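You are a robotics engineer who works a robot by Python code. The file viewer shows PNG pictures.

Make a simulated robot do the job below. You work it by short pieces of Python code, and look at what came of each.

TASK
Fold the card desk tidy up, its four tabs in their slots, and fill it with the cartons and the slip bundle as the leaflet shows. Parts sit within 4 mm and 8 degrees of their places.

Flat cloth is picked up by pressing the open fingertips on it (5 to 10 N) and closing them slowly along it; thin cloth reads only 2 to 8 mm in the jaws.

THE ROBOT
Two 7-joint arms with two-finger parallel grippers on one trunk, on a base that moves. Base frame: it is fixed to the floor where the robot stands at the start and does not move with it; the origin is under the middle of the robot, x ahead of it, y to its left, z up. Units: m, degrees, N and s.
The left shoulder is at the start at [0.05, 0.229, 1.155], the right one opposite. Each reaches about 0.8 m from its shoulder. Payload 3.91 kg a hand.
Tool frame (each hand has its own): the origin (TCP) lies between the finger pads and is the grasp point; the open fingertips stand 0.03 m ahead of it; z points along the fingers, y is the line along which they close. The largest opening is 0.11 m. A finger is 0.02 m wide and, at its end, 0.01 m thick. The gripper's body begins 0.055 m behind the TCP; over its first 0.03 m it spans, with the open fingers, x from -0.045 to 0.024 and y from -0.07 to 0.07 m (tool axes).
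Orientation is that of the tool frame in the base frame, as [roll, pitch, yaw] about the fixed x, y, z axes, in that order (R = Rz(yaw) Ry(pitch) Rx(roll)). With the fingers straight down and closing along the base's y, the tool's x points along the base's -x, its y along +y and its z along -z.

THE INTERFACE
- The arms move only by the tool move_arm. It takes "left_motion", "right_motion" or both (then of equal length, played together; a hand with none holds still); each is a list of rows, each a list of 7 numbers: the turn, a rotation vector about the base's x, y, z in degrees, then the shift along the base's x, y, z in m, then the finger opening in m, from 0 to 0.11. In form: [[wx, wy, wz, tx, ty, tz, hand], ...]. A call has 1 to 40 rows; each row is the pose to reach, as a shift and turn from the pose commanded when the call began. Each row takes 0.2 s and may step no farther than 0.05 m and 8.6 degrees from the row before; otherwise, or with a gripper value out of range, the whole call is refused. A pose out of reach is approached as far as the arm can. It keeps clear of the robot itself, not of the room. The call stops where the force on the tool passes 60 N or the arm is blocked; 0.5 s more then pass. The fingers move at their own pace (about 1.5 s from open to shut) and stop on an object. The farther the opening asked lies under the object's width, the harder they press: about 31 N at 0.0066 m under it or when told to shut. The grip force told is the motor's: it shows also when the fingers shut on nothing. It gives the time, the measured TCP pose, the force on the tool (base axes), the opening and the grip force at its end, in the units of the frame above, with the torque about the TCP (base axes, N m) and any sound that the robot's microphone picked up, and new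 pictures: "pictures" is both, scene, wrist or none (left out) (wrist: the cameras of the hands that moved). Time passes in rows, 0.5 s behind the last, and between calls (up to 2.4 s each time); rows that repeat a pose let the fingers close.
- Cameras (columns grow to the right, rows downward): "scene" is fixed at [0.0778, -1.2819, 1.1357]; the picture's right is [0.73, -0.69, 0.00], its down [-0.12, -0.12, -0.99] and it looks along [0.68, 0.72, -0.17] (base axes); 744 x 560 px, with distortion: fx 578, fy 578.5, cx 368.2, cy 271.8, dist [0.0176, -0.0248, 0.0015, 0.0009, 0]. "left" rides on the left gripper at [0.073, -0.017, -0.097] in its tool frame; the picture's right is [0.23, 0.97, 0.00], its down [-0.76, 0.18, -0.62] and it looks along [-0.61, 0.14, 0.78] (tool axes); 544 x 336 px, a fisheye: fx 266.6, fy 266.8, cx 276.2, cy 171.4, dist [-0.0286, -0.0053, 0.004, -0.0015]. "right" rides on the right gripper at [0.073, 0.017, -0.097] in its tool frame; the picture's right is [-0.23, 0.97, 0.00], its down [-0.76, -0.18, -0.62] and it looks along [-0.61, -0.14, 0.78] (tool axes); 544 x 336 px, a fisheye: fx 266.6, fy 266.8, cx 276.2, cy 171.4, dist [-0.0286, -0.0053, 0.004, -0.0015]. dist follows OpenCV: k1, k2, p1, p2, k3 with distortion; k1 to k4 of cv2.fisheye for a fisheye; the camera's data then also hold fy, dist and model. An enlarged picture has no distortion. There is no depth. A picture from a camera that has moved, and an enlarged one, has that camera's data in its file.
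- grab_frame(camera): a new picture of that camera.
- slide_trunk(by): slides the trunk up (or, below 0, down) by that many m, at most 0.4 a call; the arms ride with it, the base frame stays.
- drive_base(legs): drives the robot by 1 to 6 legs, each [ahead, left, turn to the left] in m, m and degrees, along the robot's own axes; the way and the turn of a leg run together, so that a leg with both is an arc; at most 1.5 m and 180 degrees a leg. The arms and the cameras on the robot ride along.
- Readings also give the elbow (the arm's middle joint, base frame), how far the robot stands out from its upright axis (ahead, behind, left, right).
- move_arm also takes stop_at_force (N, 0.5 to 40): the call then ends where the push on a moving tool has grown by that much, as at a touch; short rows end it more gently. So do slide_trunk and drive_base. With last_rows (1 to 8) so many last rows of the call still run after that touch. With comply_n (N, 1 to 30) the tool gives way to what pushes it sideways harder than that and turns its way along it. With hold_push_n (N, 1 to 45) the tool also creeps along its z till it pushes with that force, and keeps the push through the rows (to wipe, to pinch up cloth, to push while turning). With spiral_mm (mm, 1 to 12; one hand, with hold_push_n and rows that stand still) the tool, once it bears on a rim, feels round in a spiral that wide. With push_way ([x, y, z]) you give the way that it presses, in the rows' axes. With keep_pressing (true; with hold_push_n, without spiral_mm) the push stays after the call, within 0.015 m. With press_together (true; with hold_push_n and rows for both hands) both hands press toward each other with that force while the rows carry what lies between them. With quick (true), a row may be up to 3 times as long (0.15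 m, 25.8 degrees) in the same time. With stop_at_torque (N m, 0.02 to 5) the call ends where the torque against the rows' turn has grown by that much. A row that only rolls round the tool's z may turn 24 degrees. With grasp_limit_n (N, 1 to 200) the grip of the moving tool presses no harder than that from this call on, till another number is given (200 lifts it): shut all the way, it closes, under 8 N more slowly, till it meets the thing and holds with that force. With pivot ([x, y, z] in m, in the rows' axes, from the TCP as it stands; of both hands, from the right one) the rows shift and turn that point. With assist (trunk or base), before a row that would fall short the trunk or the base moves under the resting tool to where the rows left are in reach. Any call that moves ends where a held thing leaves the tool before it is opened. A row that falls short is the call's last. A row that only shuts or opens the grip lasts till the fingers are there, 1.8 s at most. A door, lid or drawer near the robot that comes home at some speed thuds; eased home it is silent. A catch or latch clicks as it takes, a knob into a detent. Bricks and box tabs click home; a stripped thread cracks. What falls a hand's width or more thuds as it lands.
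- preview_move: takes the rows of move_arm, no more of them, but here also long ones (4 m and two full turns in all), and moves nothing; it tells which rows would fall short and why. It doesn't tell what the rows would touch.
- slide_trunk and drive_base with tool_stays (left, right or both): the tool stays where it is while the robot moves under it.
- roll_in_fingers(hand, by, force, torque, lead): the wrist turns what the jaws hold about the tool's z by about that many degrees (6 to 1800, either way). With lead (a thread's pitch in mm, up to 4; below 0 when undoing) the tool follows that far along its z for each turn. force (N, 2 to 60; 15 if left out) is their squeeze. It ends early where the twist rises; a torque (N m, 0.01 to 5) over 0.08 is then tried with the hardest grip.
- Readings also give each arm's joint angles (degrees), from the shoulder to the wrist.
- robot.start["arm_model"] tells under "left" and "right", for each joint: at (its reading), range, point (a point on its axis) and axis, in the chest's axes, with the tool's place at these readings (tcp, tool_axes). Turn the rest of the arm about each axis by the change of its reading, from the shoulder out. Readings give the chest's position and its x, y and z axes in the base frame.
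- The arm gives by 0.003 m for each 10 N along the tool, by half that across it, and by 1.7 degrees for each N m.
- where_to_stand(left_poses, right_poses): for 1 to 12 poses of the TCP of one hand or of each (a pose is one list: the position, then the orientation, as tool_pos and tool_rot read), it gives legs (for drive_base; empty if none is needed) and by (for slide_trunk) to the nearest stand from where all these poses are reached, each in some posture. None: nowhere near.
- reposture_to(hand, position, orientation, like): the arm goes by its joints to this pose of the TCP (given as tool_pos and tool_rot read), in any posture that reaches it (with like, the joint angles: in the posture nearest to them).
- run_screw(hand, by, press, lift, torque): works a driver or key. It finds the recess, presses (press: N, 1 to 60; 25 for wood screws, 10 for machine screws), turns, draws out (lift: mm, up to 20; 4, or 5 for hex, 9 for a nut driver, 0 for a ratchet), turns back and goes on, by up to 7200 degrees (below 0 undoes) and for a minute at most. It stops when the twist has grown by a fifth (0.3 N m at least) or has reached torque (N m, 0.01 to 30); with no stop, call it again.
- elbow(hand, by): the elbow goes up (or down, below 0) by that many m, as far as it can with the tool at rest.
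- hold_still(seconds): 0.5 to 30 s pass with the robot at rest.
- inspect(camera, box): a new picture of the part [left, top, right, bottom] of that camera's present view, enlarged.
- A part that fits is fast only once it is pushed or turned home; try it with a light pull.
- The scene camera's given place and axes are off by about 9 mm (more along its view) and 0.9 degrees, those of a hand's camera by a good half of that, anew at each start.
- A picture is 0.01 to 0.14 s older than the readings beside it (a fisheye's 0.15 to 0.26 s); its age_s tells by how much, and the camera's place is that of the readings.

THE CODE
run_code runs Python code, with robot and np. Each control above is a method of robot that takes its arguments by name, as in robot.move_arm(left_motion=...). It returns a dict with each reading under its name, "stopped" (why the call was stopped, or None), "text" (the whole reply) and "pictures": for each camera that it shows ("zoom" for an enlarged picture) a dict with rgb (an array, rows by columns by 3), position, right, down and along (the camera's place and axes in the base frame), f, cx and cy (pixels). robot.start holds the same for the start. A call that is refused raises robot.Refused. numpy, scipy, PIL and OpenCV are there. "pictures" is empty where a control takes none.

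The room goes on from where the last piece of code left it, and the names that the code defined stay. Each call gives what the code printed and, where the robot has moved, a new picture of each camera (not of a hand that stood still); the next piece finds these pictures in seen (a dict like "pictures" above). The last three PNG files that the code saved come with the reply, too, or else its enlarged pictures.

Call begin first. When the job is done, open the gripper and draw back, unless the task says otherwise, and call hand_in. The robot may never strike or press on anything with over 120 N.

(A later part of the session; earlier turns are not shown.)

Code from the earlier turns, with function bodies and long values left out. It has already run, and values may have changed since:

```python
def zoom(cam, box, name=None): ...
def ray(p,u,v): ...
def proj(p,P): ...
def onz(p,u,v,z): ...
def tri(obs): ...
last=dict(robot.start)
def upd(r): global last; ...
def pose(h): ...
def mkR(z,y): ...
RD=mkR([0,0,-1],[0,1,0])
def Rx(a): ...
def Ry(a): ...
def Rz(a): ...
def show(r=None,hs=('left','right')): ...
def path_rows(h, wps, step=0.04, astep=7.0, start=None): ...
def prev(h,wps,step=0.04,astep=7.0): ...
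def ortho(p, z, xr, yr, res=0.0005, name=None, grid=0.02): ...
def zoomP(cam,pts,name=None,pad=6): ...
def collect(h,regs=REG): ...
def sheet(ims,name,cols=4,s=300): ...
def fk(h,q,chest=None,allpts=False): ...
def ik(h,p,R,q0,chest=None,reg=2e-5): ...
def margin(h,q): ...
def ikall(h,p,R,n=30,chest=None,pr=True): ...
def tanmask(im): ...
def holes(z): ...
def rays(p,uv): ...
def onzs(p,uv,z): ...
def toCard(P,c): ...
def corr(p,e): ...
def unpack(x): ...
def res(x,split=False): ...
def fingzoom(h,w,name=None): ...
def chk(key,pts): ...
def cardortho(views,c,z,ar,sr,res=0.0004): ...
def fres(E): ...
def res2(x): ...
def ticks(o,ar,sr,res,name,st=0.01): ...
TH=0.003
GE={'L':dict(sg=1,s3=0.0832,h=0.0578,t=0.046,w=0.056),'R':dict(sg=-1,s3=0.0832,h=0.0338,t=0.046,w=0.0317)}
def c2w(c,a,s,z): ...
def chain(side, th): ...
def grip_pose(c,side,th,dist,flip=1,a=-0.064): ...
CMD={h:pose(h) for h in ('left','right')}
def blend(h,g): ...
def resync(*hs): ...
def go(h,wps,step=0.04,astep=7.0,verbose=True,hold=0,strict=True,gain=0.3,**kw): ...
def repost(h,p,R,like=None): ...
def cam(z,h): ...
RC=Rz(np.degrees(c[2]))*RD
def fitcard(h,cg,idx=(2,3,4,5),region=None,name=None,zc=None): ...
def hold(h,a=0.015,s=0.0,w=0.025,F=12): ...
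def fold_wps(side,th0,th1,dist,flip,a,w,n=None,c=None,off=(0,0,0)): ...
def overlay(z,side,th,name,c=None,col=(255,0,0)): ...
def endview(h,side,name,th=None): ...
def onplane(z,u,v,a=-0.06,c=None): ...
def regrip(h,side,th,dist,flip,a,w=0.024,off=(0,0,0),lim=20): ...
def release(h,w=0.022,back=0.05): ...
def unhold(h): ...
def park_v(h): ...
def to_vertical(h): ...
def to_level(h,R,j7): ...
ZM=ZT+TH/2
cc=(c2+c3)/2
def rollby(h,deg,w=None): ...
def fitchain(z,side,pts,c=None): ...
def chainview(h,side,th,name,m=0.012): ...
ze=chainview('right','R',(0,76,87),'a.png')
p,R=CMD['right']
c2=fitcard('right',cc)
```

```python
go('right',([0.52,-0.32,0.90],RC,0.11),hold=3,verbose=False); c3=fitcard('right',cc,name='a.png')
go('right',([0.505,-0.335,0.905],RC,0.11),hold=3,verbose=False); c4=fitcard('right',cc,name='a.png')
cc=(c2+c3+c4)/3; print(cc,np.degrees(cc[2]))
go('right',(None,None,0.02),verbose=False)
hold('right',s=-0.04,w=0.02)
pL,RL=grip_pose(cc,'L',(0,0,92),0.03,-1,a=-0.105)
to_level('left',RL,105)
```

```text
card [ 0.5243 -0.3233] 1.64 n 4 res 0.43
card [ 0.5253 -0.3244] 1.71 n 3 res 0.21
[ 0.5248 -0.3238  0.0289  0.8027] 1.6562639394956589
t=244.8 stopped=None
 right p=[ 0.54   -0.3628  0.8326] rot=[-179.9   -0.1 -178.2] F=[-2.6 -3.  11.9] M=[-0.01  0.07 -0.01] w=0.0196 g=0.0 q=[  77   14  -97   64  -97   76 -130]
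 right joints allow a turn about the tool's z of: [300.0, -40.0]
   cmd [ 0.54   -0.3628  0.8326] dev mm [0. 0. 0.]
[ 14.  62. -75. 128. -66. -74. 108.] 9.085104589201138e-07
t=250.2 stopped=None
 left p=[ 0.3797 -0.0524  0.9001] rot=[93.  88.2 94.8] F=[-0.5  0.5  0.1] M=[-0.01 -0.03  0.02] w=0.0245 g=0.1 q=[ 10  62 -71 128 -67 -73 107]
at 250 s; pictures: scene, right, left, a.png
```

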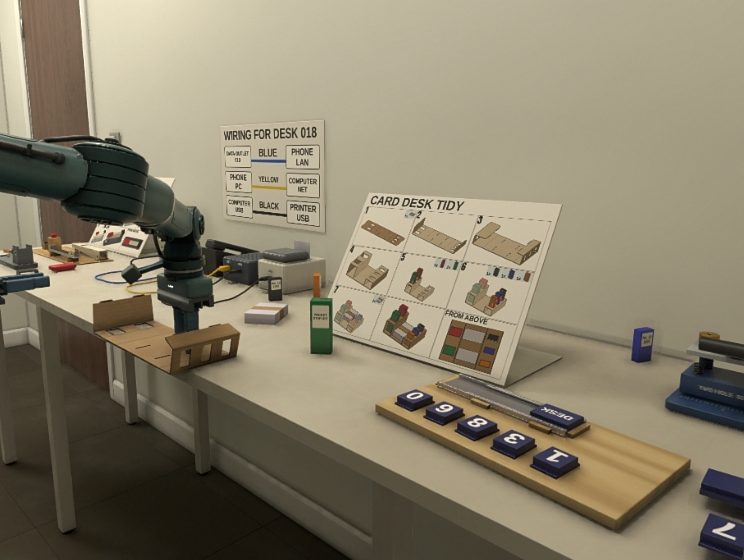

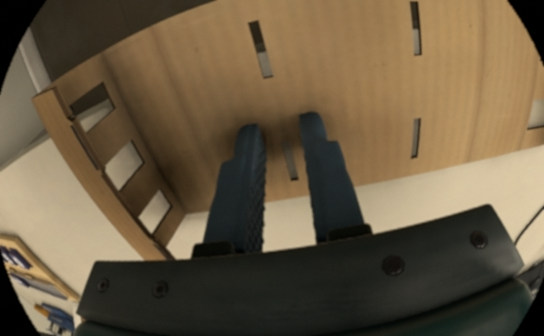

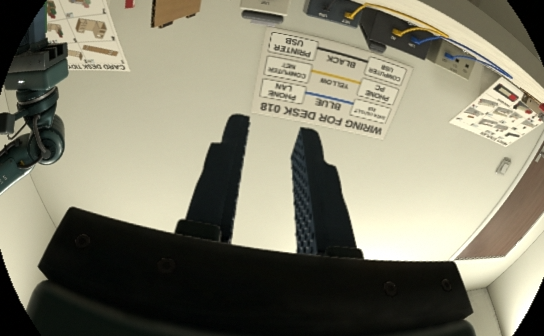

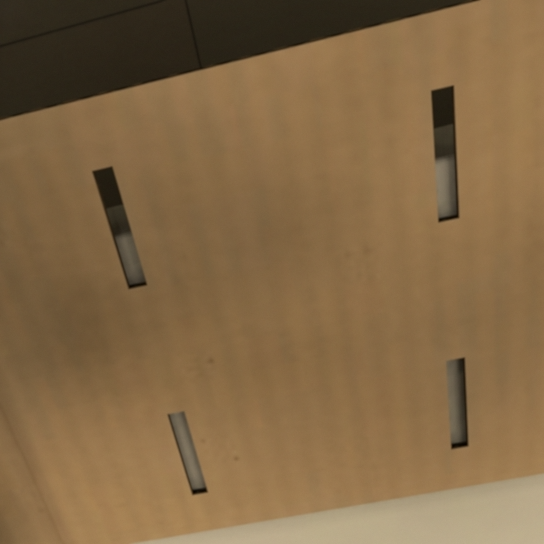

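```python
regrip('left','L',(0,0,91),0.03,-1,-0.067,w=0.02)
go('left',fold_wps('L',(0,0,91),(0,55,88),0.03,-1,-0.067,0.0),hold=3,gain=0)
go('left',fold_wps('L',(0,55,88),(0,114,86),0.03,-1,-0.067,0.0),hold=3,gain=0)
zoom('scene',[70,280,190,370],'a.png')
go('left',fold_wps('L',(0,114,86),(0,76,91),0.03,-1,-0.067,0.0),hold=3,gain=0)
release('left')
go('left',(None,None,0.09),hold=2,verbose=False)
ze=chainview('left','L',(0,76,91),'b.png')
```

```text
t=256.7 stopped=None
 left p=[ 0.452  -0.1391  0.8316] rot=[67.7 89.  69.4] F=[-0.6  1.7  0.8] M=[ 0.09 -0.14  0.11] w=0.0021 g=19.7 q=[ 18  37 -73 103 -67 -68 106]
 left joints allow a turn about the tool's z of: [310.0, -70.0]
   cmd [ 0.4523 -0.1394  0.8313] dev mm [-0.3  0.3  0.3]
t=260.2 stopped=None
 left p=[ 0.4539 -0.1828  0.8584] rot=[89.9 36.5 91.9] F=[-0.2  4.5  2.1] M=[0.1  0.03 0.25] w=0.0021 g=19.0 q=[ 25  33 -78 106 -62 -75  47]
 left joints allow a turn about the tool's z of: [260.0, -130.0]
   cmd [ 0.4537 -0.1824  0.857 ] dev mm [ 0.2 -0.4  1.4]
t=263.9 stopped=None
 left p=[ 0.4558 -0.2313  0.835 ] rot=[ 89.9 -19.9  92. ] F=[0.1 0.8 1. ] M=[0.03 0.02 0.01] w=0.0021 g=18.9 q=[ 32  24 -88  96 -59 -82  -6]
 left joints allow a turn about the tool's z of: [200.0, -190.0]
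   cmd [ 0.4551 -0.2317  0.8331] dev mm [0.7 0.4 1.9]
t=266.6 stopped=None
 left p=[ 0.4547 -0.2032  0.8542] rot=[90.1 13.  91.8] F=[0.1 0.2 0.4] M=[-0.05  0.01 -0.03] w=0.0021 g=19.3 q=[ 29  29 -83 103 -60 -78  24]
 left joints allow a turn about the tool's z of: [240.0, -160.0]
   cmd [ 0.4543 -0.2029  0.8527] dev mm [ 0.4 -0.3  1.5]
model px [[88.0, 419.0], [154.0, 180.0], [390.0, 234.0], [335.0, 456.0]]
at 271 s; pictures: scene, left, a.png, b.png
```

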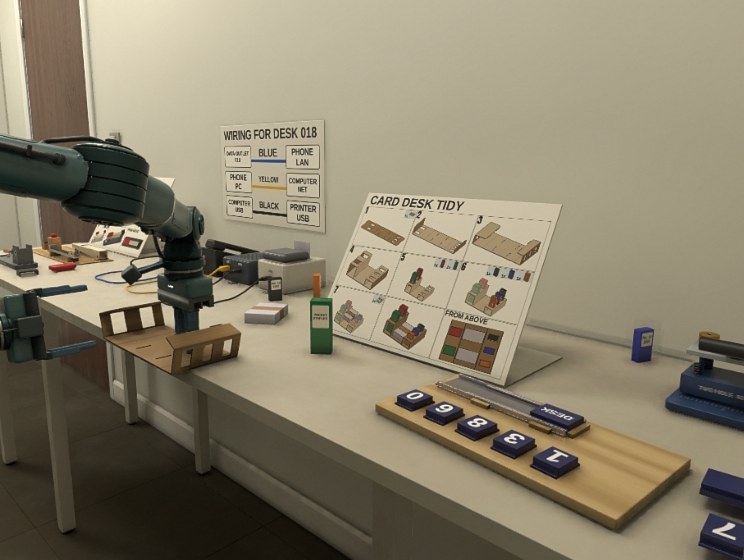

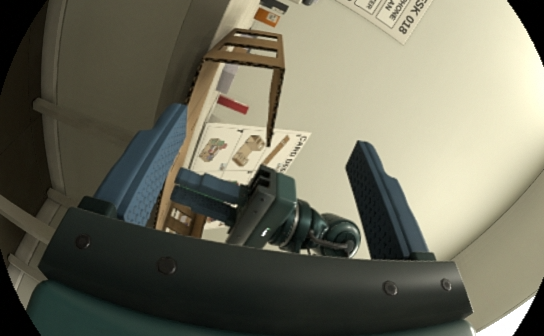

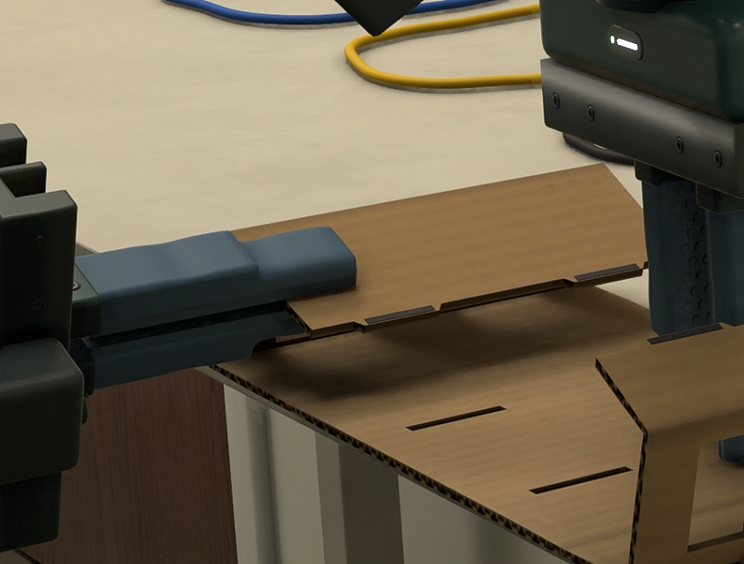

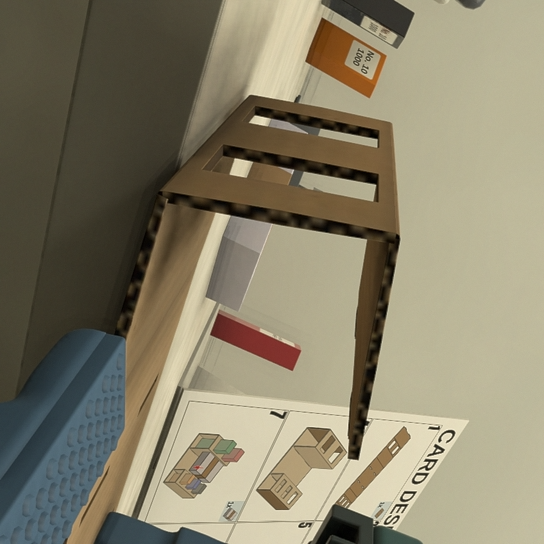

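```python
fitchain(ze,'L',[(164,196),(393,240),(353,459)])
def tip(side,th):
    P,d=chain(side,th); return np.r_[P[3]+0.0033*d-[0,ZM+TH/2],P[2]-[0,ZM]]*1000
for t in np.linspace(0,1,7):
    th=np.array((0,75,88))*(1-t)+t*np.array((112,50,85)); print(th.round(),tip('L',th).round(1))
def thetas(side,s_tip,z_sh,lean=0):
    # end panel pointing down (+lean), its shoulder z_sh over the hinge plane
    g=GE[side]; A=np.radians(270+lean); d=np.array([np.cos(A),np.sin(A)])
    P=np.array([s_tip,z_sh])-g['w']*d-[g['s3'],0]; r=np.linalg.norm(P)
    t2=np.arccos((r*r-g['h']**2-g['t']**2)/(2*g['h']*g['t'])); t3=np.arctan2(P[1],P[0])-np.arctan2(g['t']*np.sin(t2),g['h']+g['t']*np.cos(t2))
    return np.degrees([t3,t2,A-t3-t2])
print(thetas('L',0.0372,0.0018),thetas('L',0.0372,0.012),thetas('L',0.0372,0.012,-5))
```

```text
[139.1   2.5] [151.3  45.7] [98.8 61.5] 
len [45.  54.8] dir [ 74.2 163.2]
[ 0. 75. 88.] [ 96.2  60.3 152.9  44.4]
[19. 71. 88.] [ 79.1  66.1 138.4  64.5]
[37. 67. 87.] [ 59.8  66.9 118.   79.7]
[56. 62. 86.] [39.8 61.8 93.6 88.3]
[75. 58. 86.] [21.  50.6 67.1 89.4]
[93. 54. 86.] [ 5.4 33.6 41.  82.4]
[112.  50.  85.] [-5.4 11.7 17.8 67.8]
[90. 90. 90.] [ 91.1378  76.0365 102.8258] [86.274  81.0309 97.6951]
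at 271 s; pictures: none, as the robot has not moved
```

```python
regrip('left','L',(0,74,89),0.03,-1,-0.067,w=0.02)
go('left',fold_wps('L',(0,74,89),(60,70,87),0.03,-1,-0.067,0.0),hold=3,gain=0)
go('left',fold_wps('L',(60,70,87),(100,55,85),0.03,-1,-0.067,0.0),hold=3,gain=0)
zoom('scene',[110,270,230,360],'a.png');
```

```text
t=278.2 stopped=None
 left p=[ 0.4543 -0.2009  0.853 ] rot=[90.  16.7 91.6] F=[1.8 0.  0.6] M=[-0.05 -0.1   0.02] w=0.0023 g=19.2 q=[ 28  30 -82 103 -60 -77  27]
 left joints allow a turn about the tool's z of: [240.0, -150.0]
   cmd [ 0.4543 -0.201   0.8539] dev mm [ 0.   0.1 -0.9]
t=281.9 stopped=None
 left p=[ 0.4575 -0.2677  0.8701] rot=[ 90.2 -37.   91.9] F=[ 0.5  0.3 -0.6] M=[-0.05  0.1  -0.02] w=0.0023 g=18.9 q=[ 36  19 -91  99 -54 -87 -29]
 left joints allow a turn about the tool's z of: [190.0, -210.0]
   cmd [ 0.4562 -0.2672  0.8685] dev mm [ 1.3 -0.5  1.6]
t=284.6 stopped=None
 left p=[ 0.458  -0.3102  0.852 ] rot=[ 90.4 -60.   91.8] F=[ 0.8  1.  -1. ] M=[-0.06  0.07  0.12] w=0.0023 g=19.1 q=[ 39  10 -95  89 -51 -89 -48]
 left joints allow a turn about the tool's z of: [160.0, -230.0]
   cmd [ 0.4574 -0.3093  0.8517] dev mm [ 0.6 -0.9  0.3]
at 285 s; pictures: scene, left, a.png
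```

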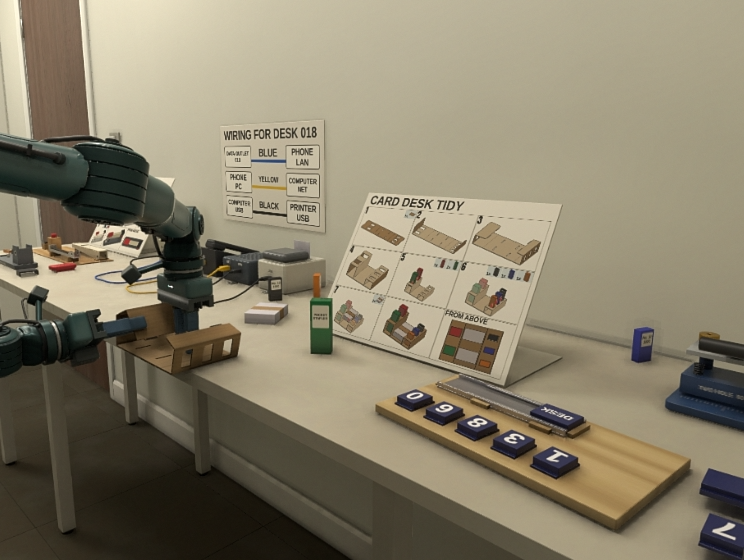

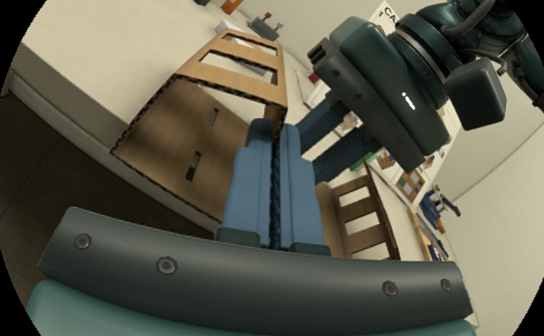

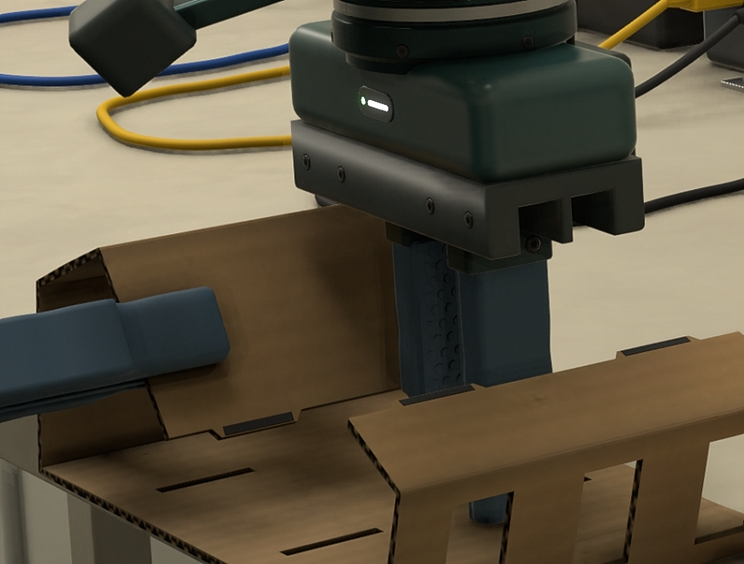

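```python
r=go('left',fold_wps('L',(100,55,85),(114,47,85),0.03,-1,-0.067,0.0,n=8),hold=3,gain=0,stop_at_force=5)
assert not r['stopped']
thH=thetas('L',0.0372,0.012)
mid=np.array([100,62,93]); print(tip('L',mid))
go('left',fold_wps('L',(114,47,85),mid,0.03,-1,-0.067,0.0,n=5)+fold_wps('L',mid,thH,0.03,-1,-0.067,0.0,n=5),hold=3,gain=0)
zt=cam(zoomP('right',[c2w(cc,a,s,zz) for a in(-0.05,0.05) for s in (0.025,0.05) for zz in (0.80,0.82)],'a.png'),'right')
zoom('scene',[115,305,195,365],'b.png');
```

```text
t=287.0 stopped=None
 left p=[ 0.4598 -0.3214  0.8432] rot=[ 90.4 -66.   91.9] F=[-1.   2.8  0.3] M=[-0.05  0.07  0.12] w=0.0023 g=19.5 q=[ 39   8 -96  85 -51 -89 -52]
 left joints allow a turn about the tool's z of: [160.0, -230.0]
   cmd [ 0.4577 -0.3218  0.8417] dev mm [2.1 0.4 1.5]
[14.0666 12.3573 29.4145 71.1367]
t=289.7 stopped=None
 left p=[ 0.4579 -0.2896  0.84  ] rot=[-171.2  -89.7   -6.8] F=[ 0.1  0.9 -1.1] M=[-0.03  0.18  0.06] w=0.0023 g=19.3 q=[  43   13 -102   90  -48  -92  -73]
 left joints allow a turn about the tool's z of: [130.0, -260.0]
   cmd [ 0.4568 -0.2886  0.8393] dev mm [ 1.1 -1.   0.7]
at 290 s; pictures: scene, left, a.png, b.png
```

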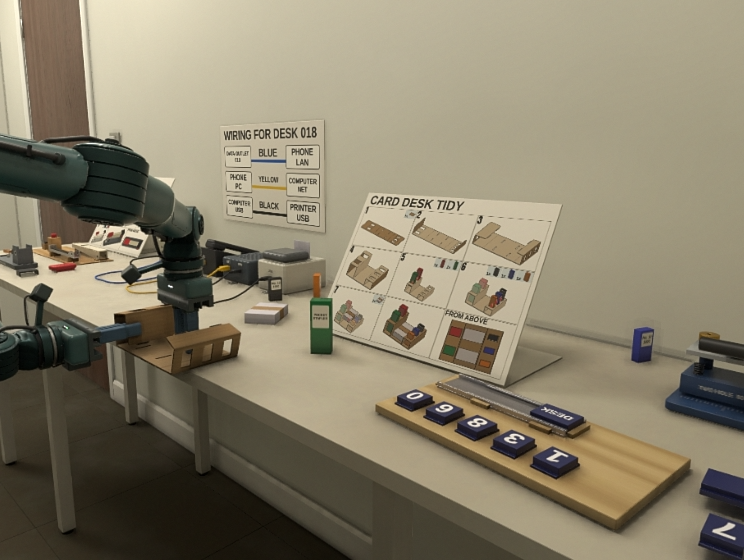

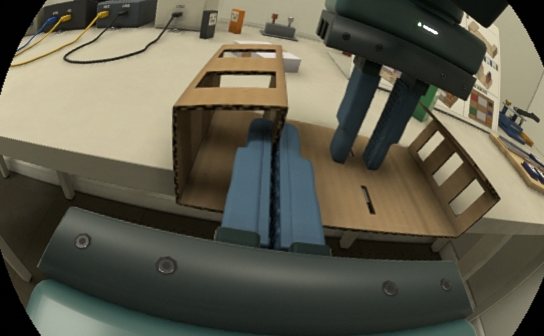

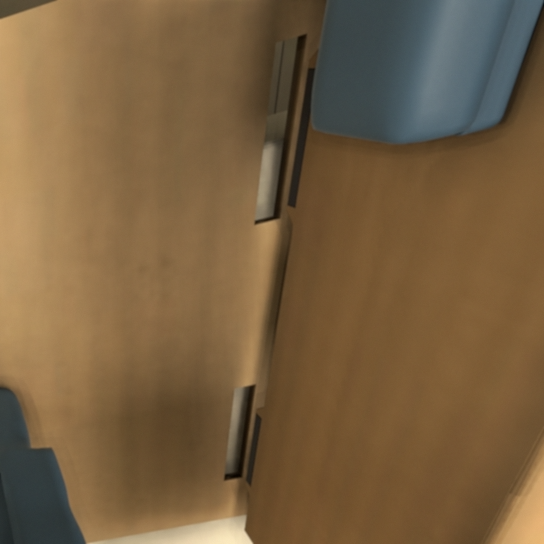

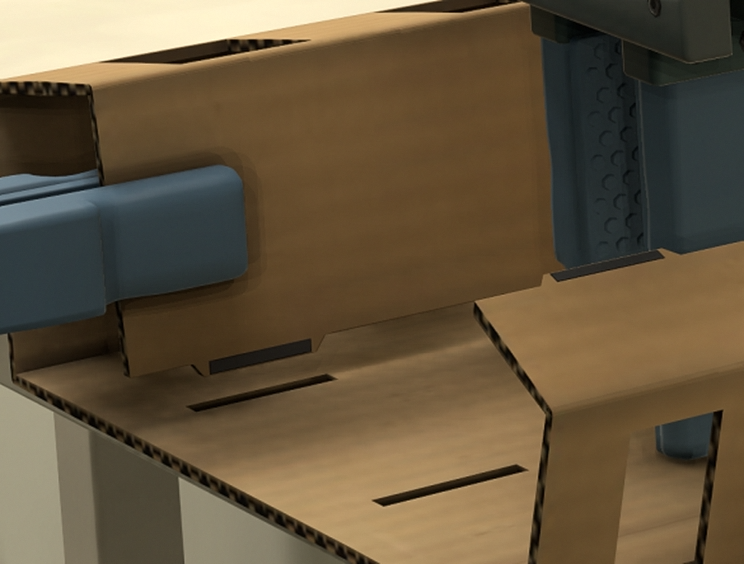

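```python
zs_=zoom('scene',[115,305,195,365])
def localize(z,uv,Pc):
    # shift the camera so that pixel uv falls on the card-top point Pc
    P=onz(z,uv[0],uv[1],Pc[2]); q=dict(z); q['position']=np.array(z['position'])+(Pc-P); return q
ZTOP=ZM+TH/2
sl=c2w(cc,-0.032,0.0372,ZTOP)
za_=localize(zt,np.mean([(278,42),(306,35),(255,223),(279,218)],0),sl); zb_=localize(zs_,np.mean([(187,407),(196,411),(326,374),(337,378)],0),sl)
for ua,ub in (((308,68),(209,374)),((289,205),(311,351))):
    P,e=tri([(za_,*ua),(zb_,*ub)]); print(toCard(P,cc)*1000,(P[2]-ZTOP)*1000,e)
```

```text
[-41.4628  37.6108] 5.940142336624432 [0.0009, 0.0009]
[-20.9264  37.4325] 6.489374408218174 [0.0, 0.0]
at 290 s; pictures: 331_zoom.png
```

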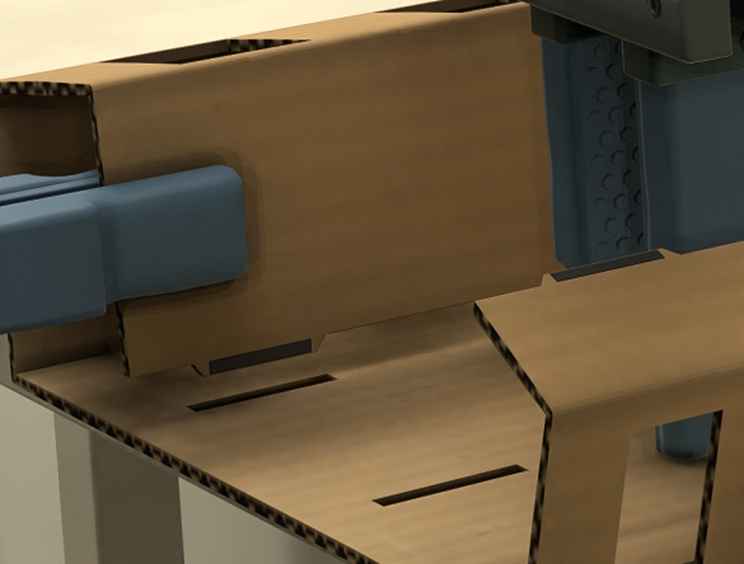

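```python
def nudge(h,ds=0,dz=0,da=0,**kw):
    p,R=CMD[h]; d=c2w([0,0,cc[2]],da,ds,dz); kw.setdefault('gain',0); kw.setdefault('step',0.001)
    return go(h,(p+d,R,None),**kw)
nudge('left',-0.002,-0.0045,hold=3)
zt=cam(zoomP('right',[c2w(cc,a,s,zz) for a in(-0.05,0.05) for s in (0.03,0.045) for zz in (0.80,0.81)],'a.png',pad=0),'right')
zs_=zoom('scene',[115,305,195,365],'b.png');
```

```text
t=291.4 stopped=None
 left p=[ 0.4561 -0.2908  0.8363] rot=[-172.1  -89.8   -5.8] F=[ 0.2 -0.6  0.6] M=[-0.02  0.24  0.1 ] w=0.0023 g=19.0 q=[  42   12 -102   89  -48  -92  -72]
 left joints allow a turn about the tool's z of: [130.0, -260.0]
   cmd [ 0.4568 -0.2906  0.8348] dev mm [-0.7 -0.2  1.5]
at 291 s; pictures: scene, left, a.png, b.png
```

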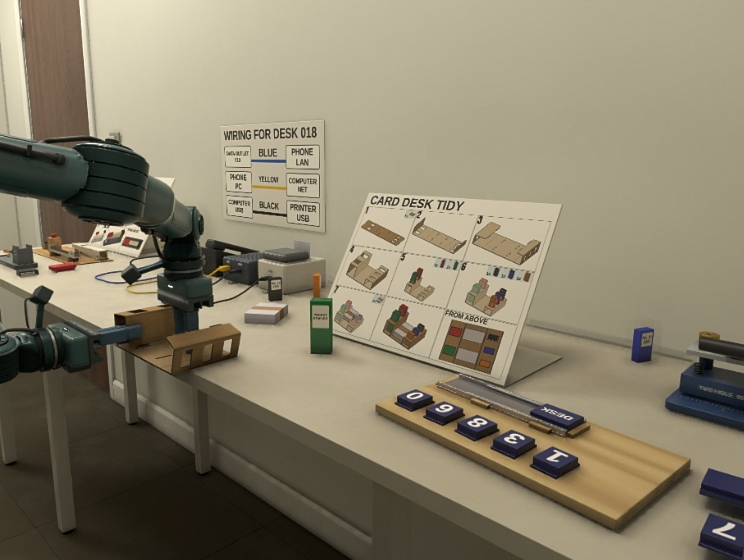

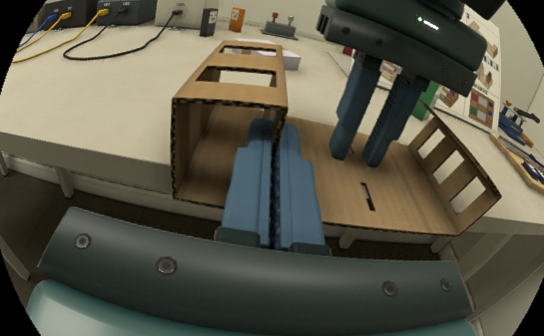

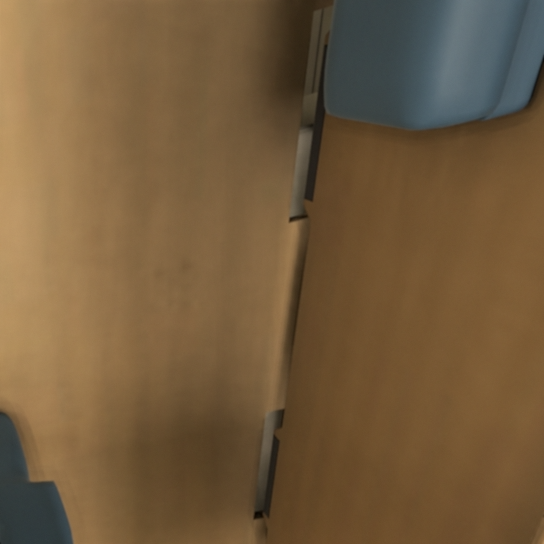

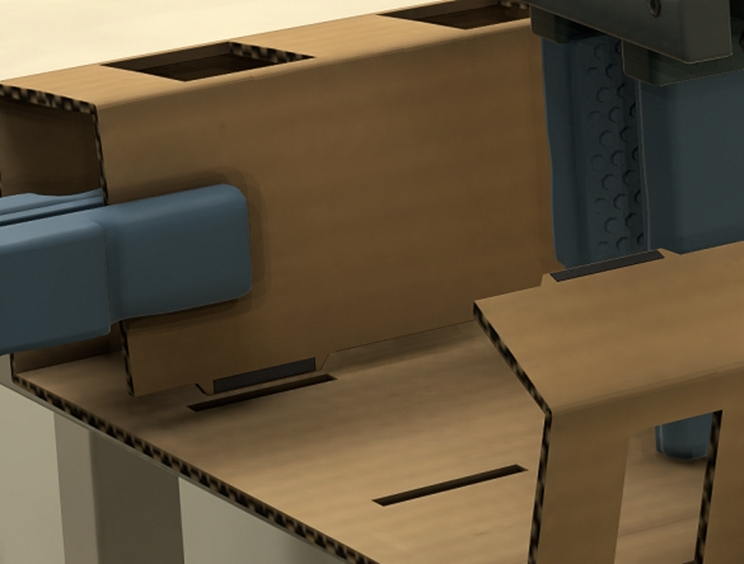

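```python
nudge('left',-0.0011,-0.002,hold=3)
zt=cam(zoomP('right',[c2w(cc,a,s,zz) for a in(-0.05,0.05) for s in (0.03,0.045) for zz in (0.80,0.81)],'a.png',pad=0),'right')
zs_=zoom('scene',[115,305,195,365],'b.png');
```

```text
t=292.7 stopped=None
 left p=[ 0.4576 -0.2929  0.8352] rot=[-173.1  -89.7   -4.8] F=[-1.  -0.5  0.2] M=[-0.02  0.19  0.09] w=0.0023 g=19.1 q=[  42   12 -102   88  -48  -92  -72]
 left joints allow a turn about the tool's z of: [130.0, -260.0]
   cmd [ 0.4569 -0.2917  0.8328] dev mm [ 0.7 -1.2  2.4]
at 293 s; pictures: scene, a.png, b.png
```

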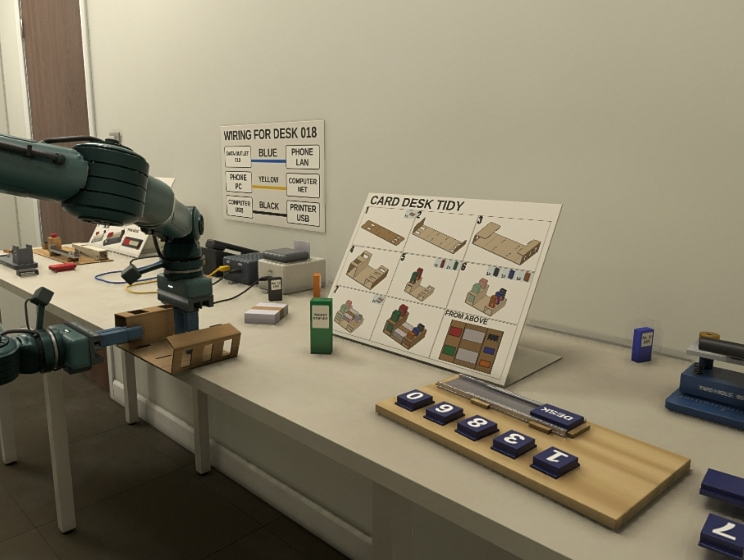

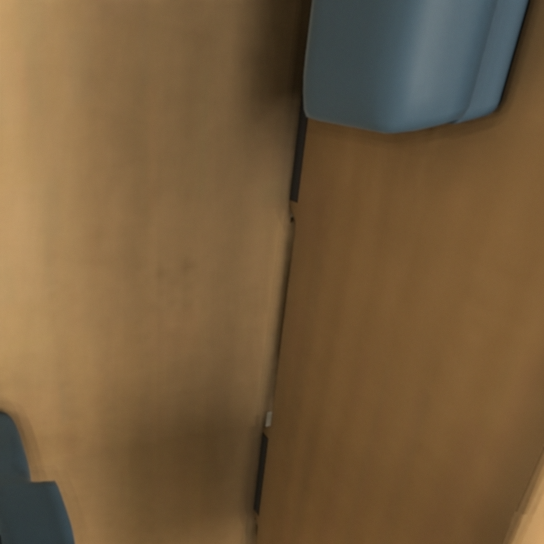

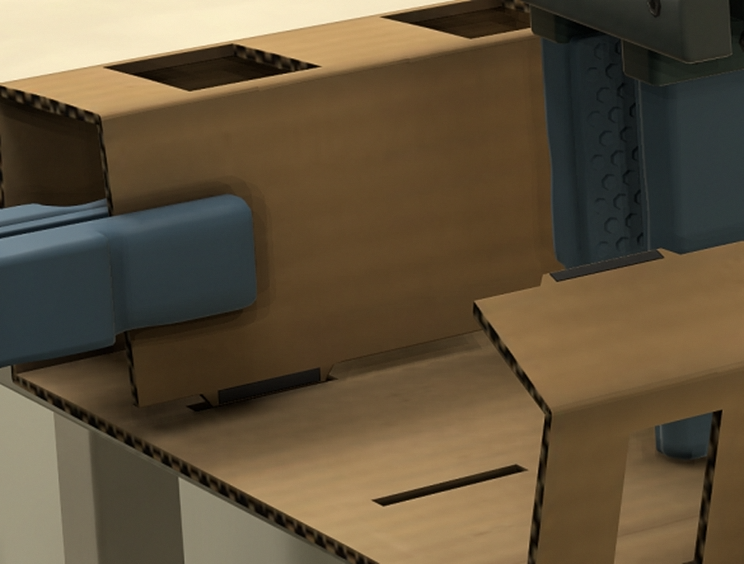

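```python
r=nudge('left',0,-0.007,step=0.0005,hold=2,stop_at_force=8)
zt=cam(zoomP('right',[c2w(cc,a,s,zz) for a in(-0.05,0.05) for s in (0.03,0.045) for zz in (0.80,0.81)],'a.png',pad=0),'right')
zs_=zoom('scene',[115,305,195,365],'b.png');
```

```text
t=295.2 stopped=stopped in row 10 (left hand): the force on the tool changed by as much as was asked; the commanded pose now lies on the row's line, as far along as the tool got
 left p=[ 0.4573 -0.2918  0.8333] rot=[  -6.8  -89.8 -171.2] F=[ 1.1 -0.3  0.7] M=[-0.02  0.02  0.11] w=0.0023 g=19.5 q=[  42   12 -102   88  -48  -92  -72]
 left joints allow a turn about the tool's z of: [130.0, -260.0] | stopped in row 10 (left hand): the force on the tool changed by as much as was asked; the commanded pose now lies on the row's line, as far along as the tool got
   cmd [ 0.4573 -0.2918  0.8333] dev mm [0. 0. 0.]
at 295 s; pictures: scene, left, a.png, b.png
```

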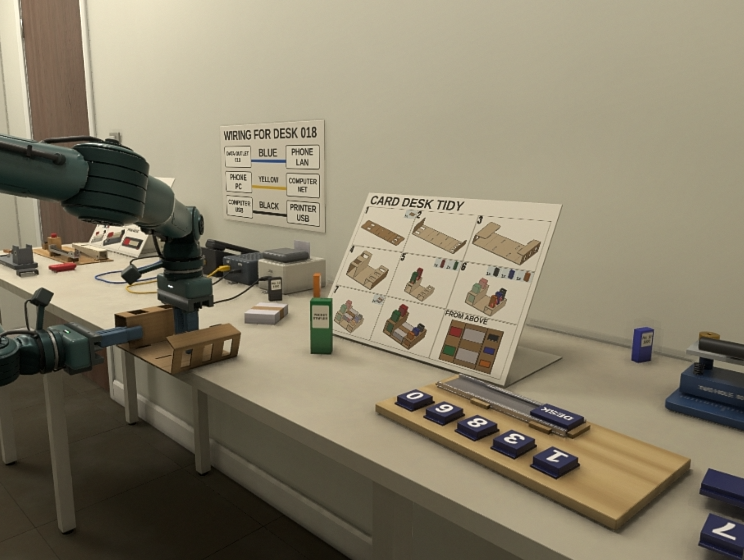

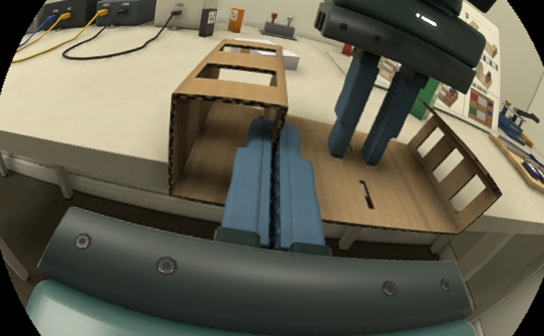

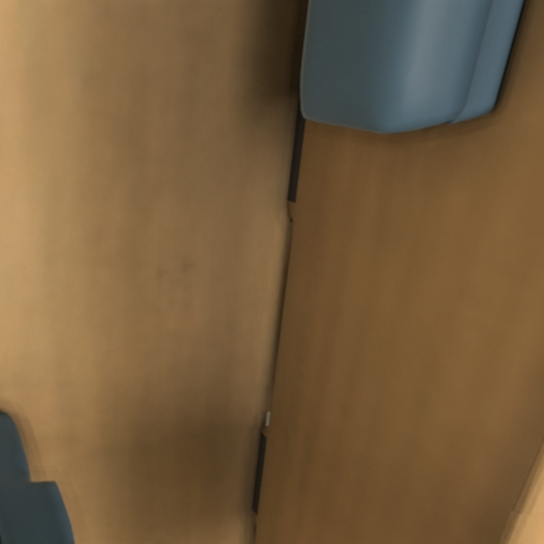

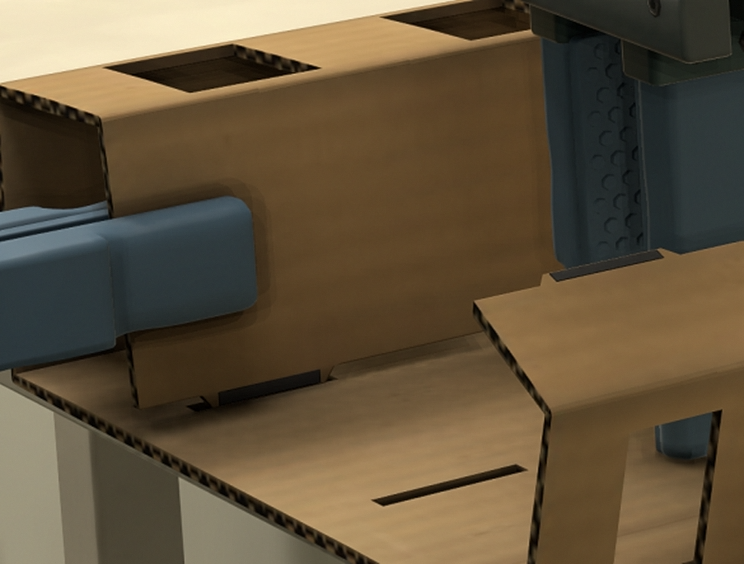

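```python
p,R=CMD['left']; d=c2w([0,0,cc[2]],0,1,0)
r=go('left',[(p,R,None)]*3+[(p+d*0.0012,R,None)],step=0.0002,hold=4,hold_push_n=3,push_way=[0,0,-1])
zt=cam(zoomP('right',[c2w(cc,a,s,zz) for a in(-0.05,0.05) for s in (0.03,0.045) for zz in (0.80,0.81)],'a.png',pad=0),'right')
zs_=zoom('scene',[115,305,195,365],'b.png');
```

```text
t=298.1 stopped=None
 left p=[ 0.4576 -0.2912  0.8337] rot=[  2.  -89.7 179.9] F=[ 0.9 -0.4  1.4] M=[-0.01  0.04  0.06] w=0.0023 g=19.4 q=[  42   12 -102   88  -48  -92  -72]
 left joints allow a turn about the tool's z of: [130.0, -250.0]
   cmd [ 0.4576 -0.2912  0.8337] dev mm [0. 0. 0.]
at 298 s; pictures: scene, left, a.png, b.png
```

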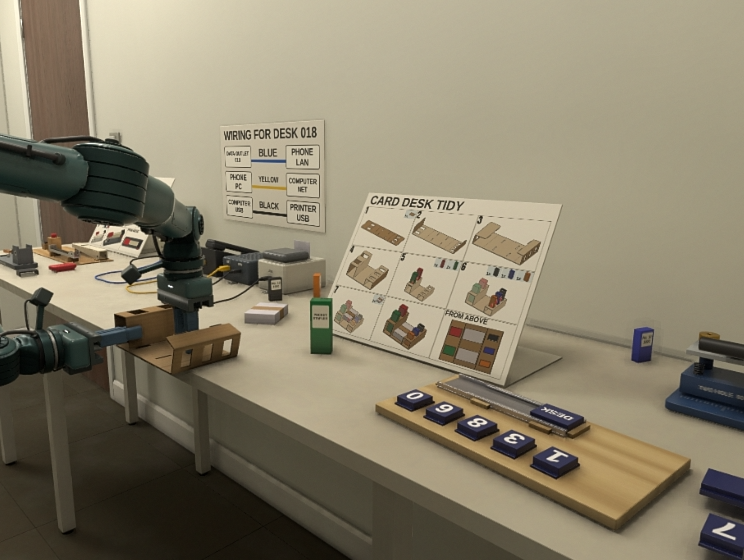

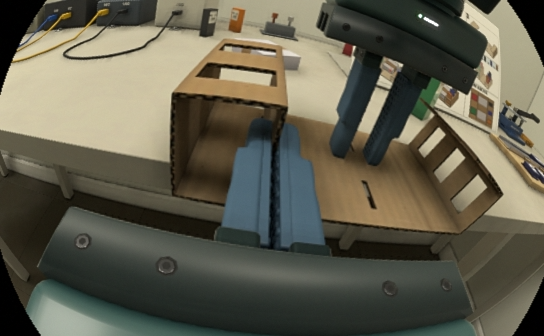

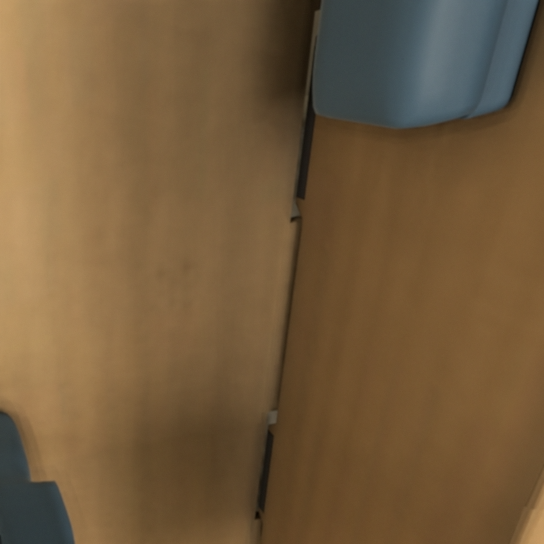

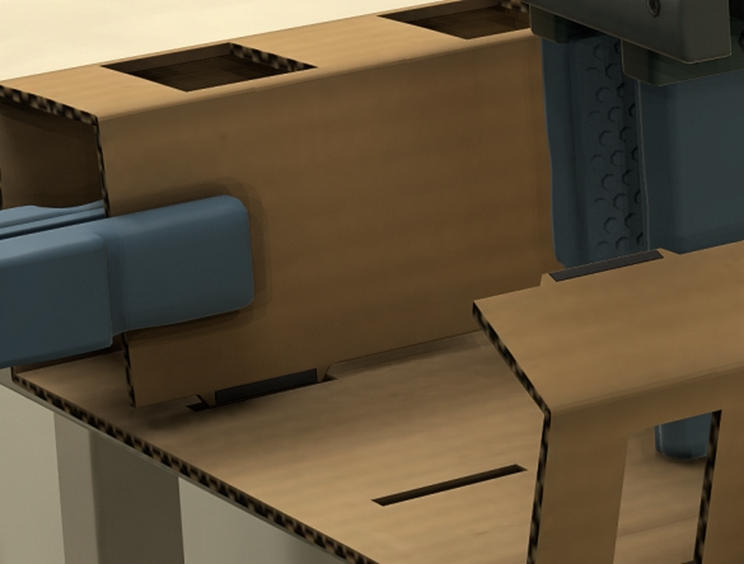

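```python
r=nudge('left',-0.0002,-0.007,step=0.0004,hold=2,stop_at_force=15)
def tabs(h,side):
    sg=GE[side]['sg']
    return cam(zoomP(h,[c2w(cc,a,sg*s,zz) for a in(-0.05,0.05) for s in (0.03,0.045) for zz in (0.80,0.81)],'a.png',pad=0),h)
zt=tabs('right','L')
zs_=zoom('scene',[115,305,195,365],'b.png');
```

```text
t=302.3 stopped=None
 left p=[ 0.4565 -0.2914  0.8302] rot=[ -34.8  -89.5 -142.9] F=[-0.8  0.6 10.8] M=[0.24 0.02 0.08] w=0.0024 g=19.8 q=[  42   12 -102   87  -49  -91  -72]
 left joints allow a turn about the tool's z of: [130.0, -250.0] | heard: click, click
   cmd [ 0.4576 -0.2914  0.8267] dev mm [-1.1 -0.   3.5]
at 302 s; pictures: scene, left, a.png, b.png
```

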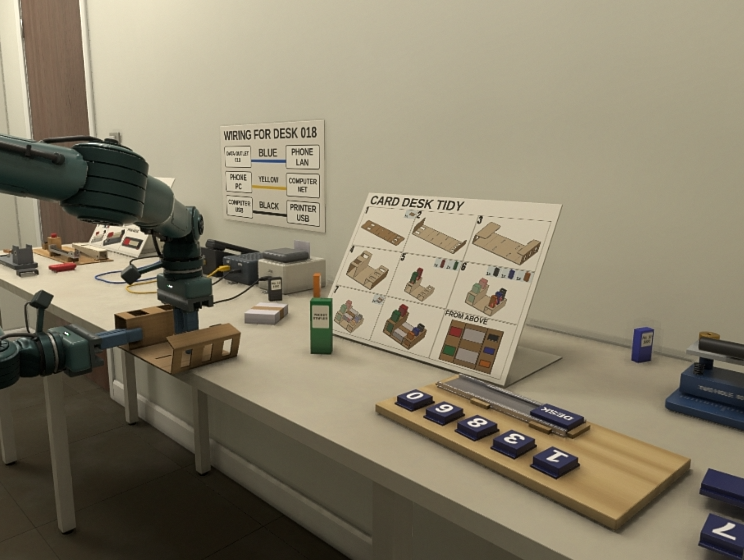

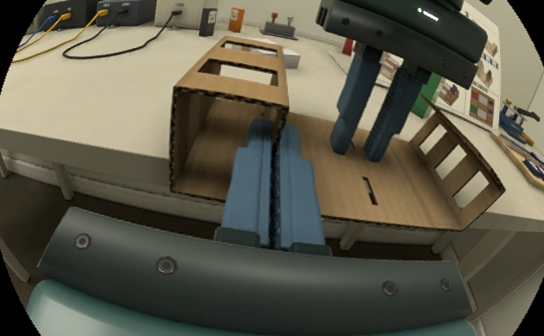

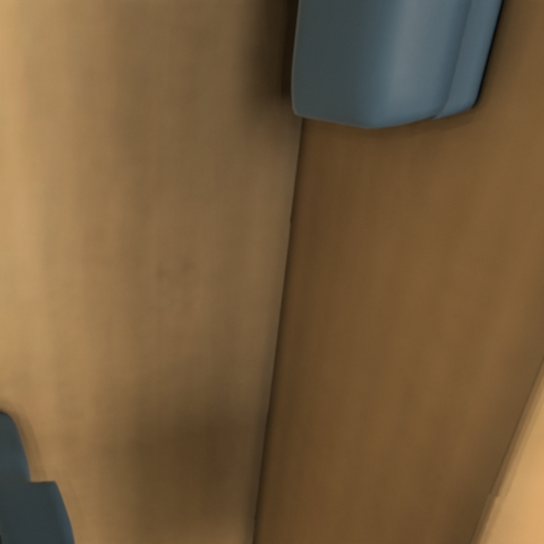

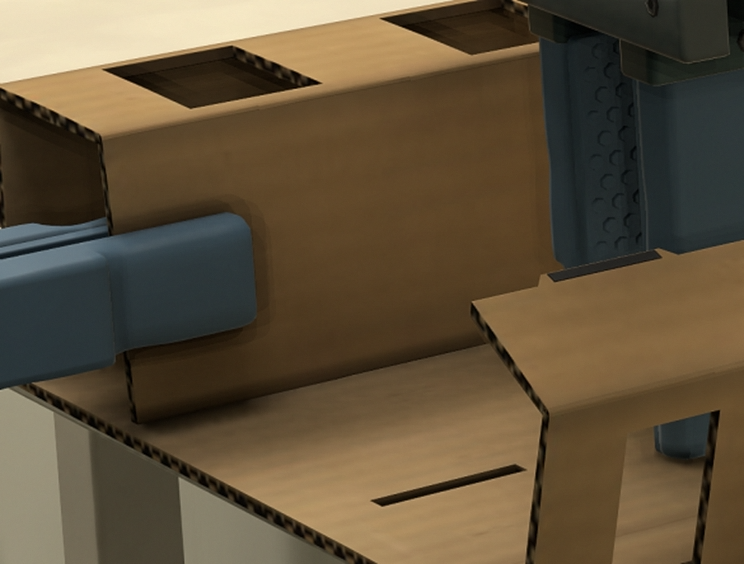

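```python
nudge('left',0,0.002,hold=2)
release('left',w=0.016)
resync('left')
go('left',(None,None,0.10),hold=2,verbose=False)
r=upd(robot.hold_still(seconds=2)); show(r)
ze=chainview('left','L',(90,90,90),'a.png')
zs_=zoom('scene',[110,300,200,368],'b.png');
```

```text
t=303.4 stopped=None
 left p=[ 0.4566 -0.2913  0.8303] rot=[ -48.5  -89.6 -129.3] F=[ 0.7 -1.6  6.3] M=[0.21 0.08 0.13] w=0.0024 g=19.0 q=[  42   12 -102   87  -49  -91  -72]
 left joints allow a turn about the tool's z of: [130.0, -250.0]
   cmd [ 0.4576 -0.2914  0.8287] dev mm [-1.   0.1  1.6]
t=311.4 stopped=None
 left p=[ 0.4065 -0.2901  0.8283] rot=[ 16.4 -89.9 165.3] F=[ 0.4  0.3 -0.3] M=[-0.02  0.01 -0.02] w=0.1005 g=0.2 q=[  38   13 -104   93  -53  -97  -74]
 right p=[ 0.5402 -0.3615  0.8321] rot=[ 180.     0.3 -178.6] F=[ 0.  -0.8 12.8] M=[-0.03  0.04 -0.04] w=0.0193 g=0.1 q=[  77   14  -97   65  -97   75 -129]
model px [[95.0, 448.0], [108.0, 106.0], [419.0, 182.0], [346.0, 480.0]]
at 311 s; pictures: scene, left, a.png, b.png
```

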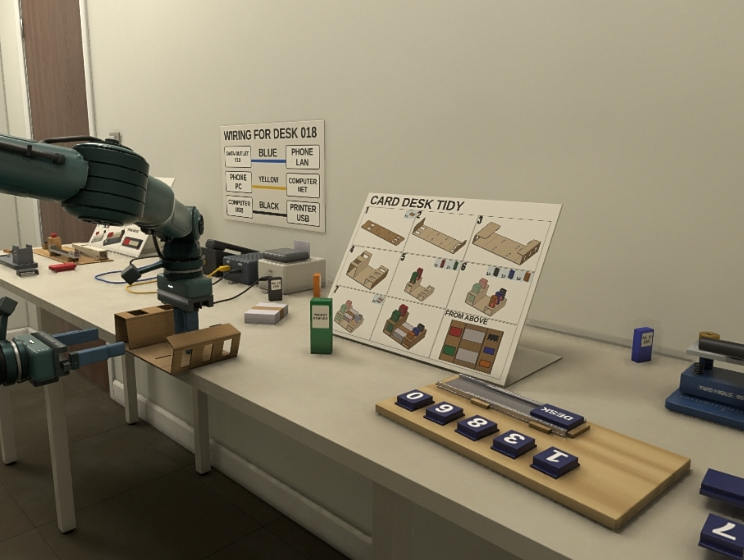

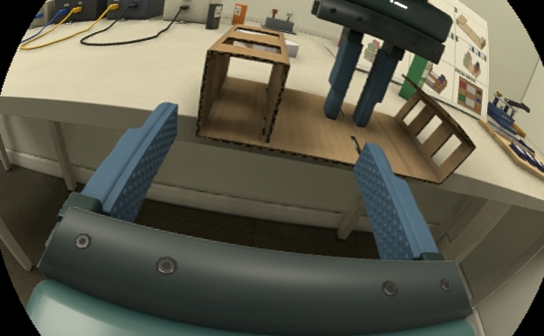

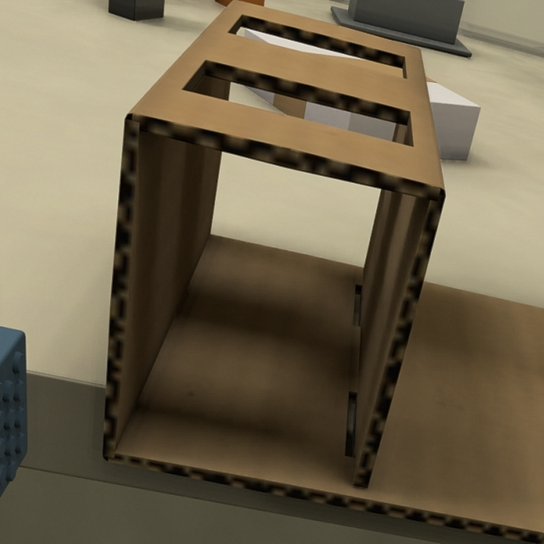

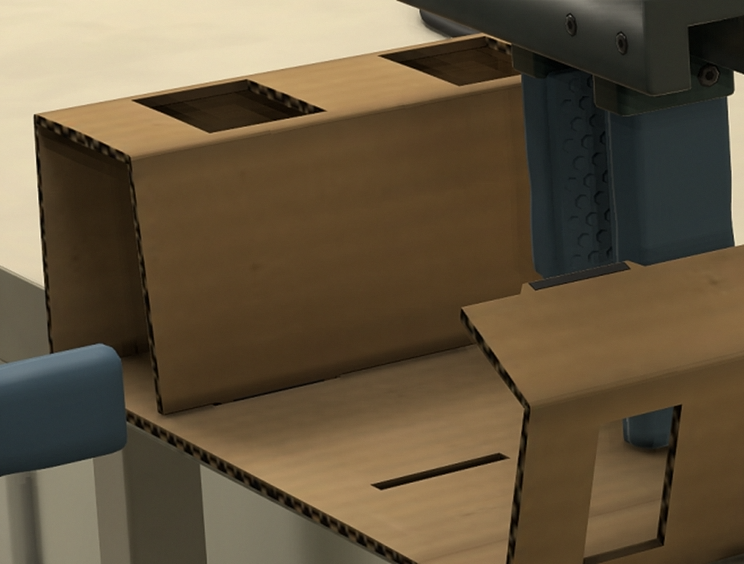

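```python
fitchain(ze,'L',[(110,457),(132,120),(438,193),(361,487)])
go('left',(None,None,0.03),verbose=False)
p,R=CMD['left']; go('left',([0.39,-0.15,0.86],R,0.03),verbose=False)
to_vertical('left')
unhold('right'); park_v('right')
go('left',[([0.42,-0.2,1.0],RD,0.11),([0.51,-0.34,0.97],RC,0.11),([0.51,-0.34,0.92],RC,0.11)],hold=3)
c2=fitcard('left',cc,idx=(4,5),name='a.png')
```

```text
[80.4 -1.3] [79.7 56.7] [33.9 57. ] [34.1  0.9] 
len [58.  45.8 56.1] dir [ 90.7 179.6 270.2]
t=321.3 stopped=None
 left p=[0.3795 0.0073 1.019 ] rot=[ 179.9    0.  -180. ] F=[0.  0.5 0.4] M=[-0.02  0.02  0.  ] w=0.0302 g=0.0 q=[  99   70  -92  120  -84   94 -130]
t=330.0 stopped=None
 left p=[ 0.5118 -0.3397  0.9214] rot=[-179.7    0.  -177.3] F=[ 0.4  0.2 -0.6] M=[ 0.01  0.   -0.01] w=0.1099 g=0.1 q=[  86    0  -94   63  -92   84 -114]
 left joints allow a turn about the tool's z of: [50.0, -290.0]
   cmd [ 0.5105 -0.3399  0.9204] dev mm [1.3 0.2 1. ]
card [ 0.5249 -0.3249] 2.43 n 2 res 0.06
at 330 s; pictures: scene, right, left, a.png
```

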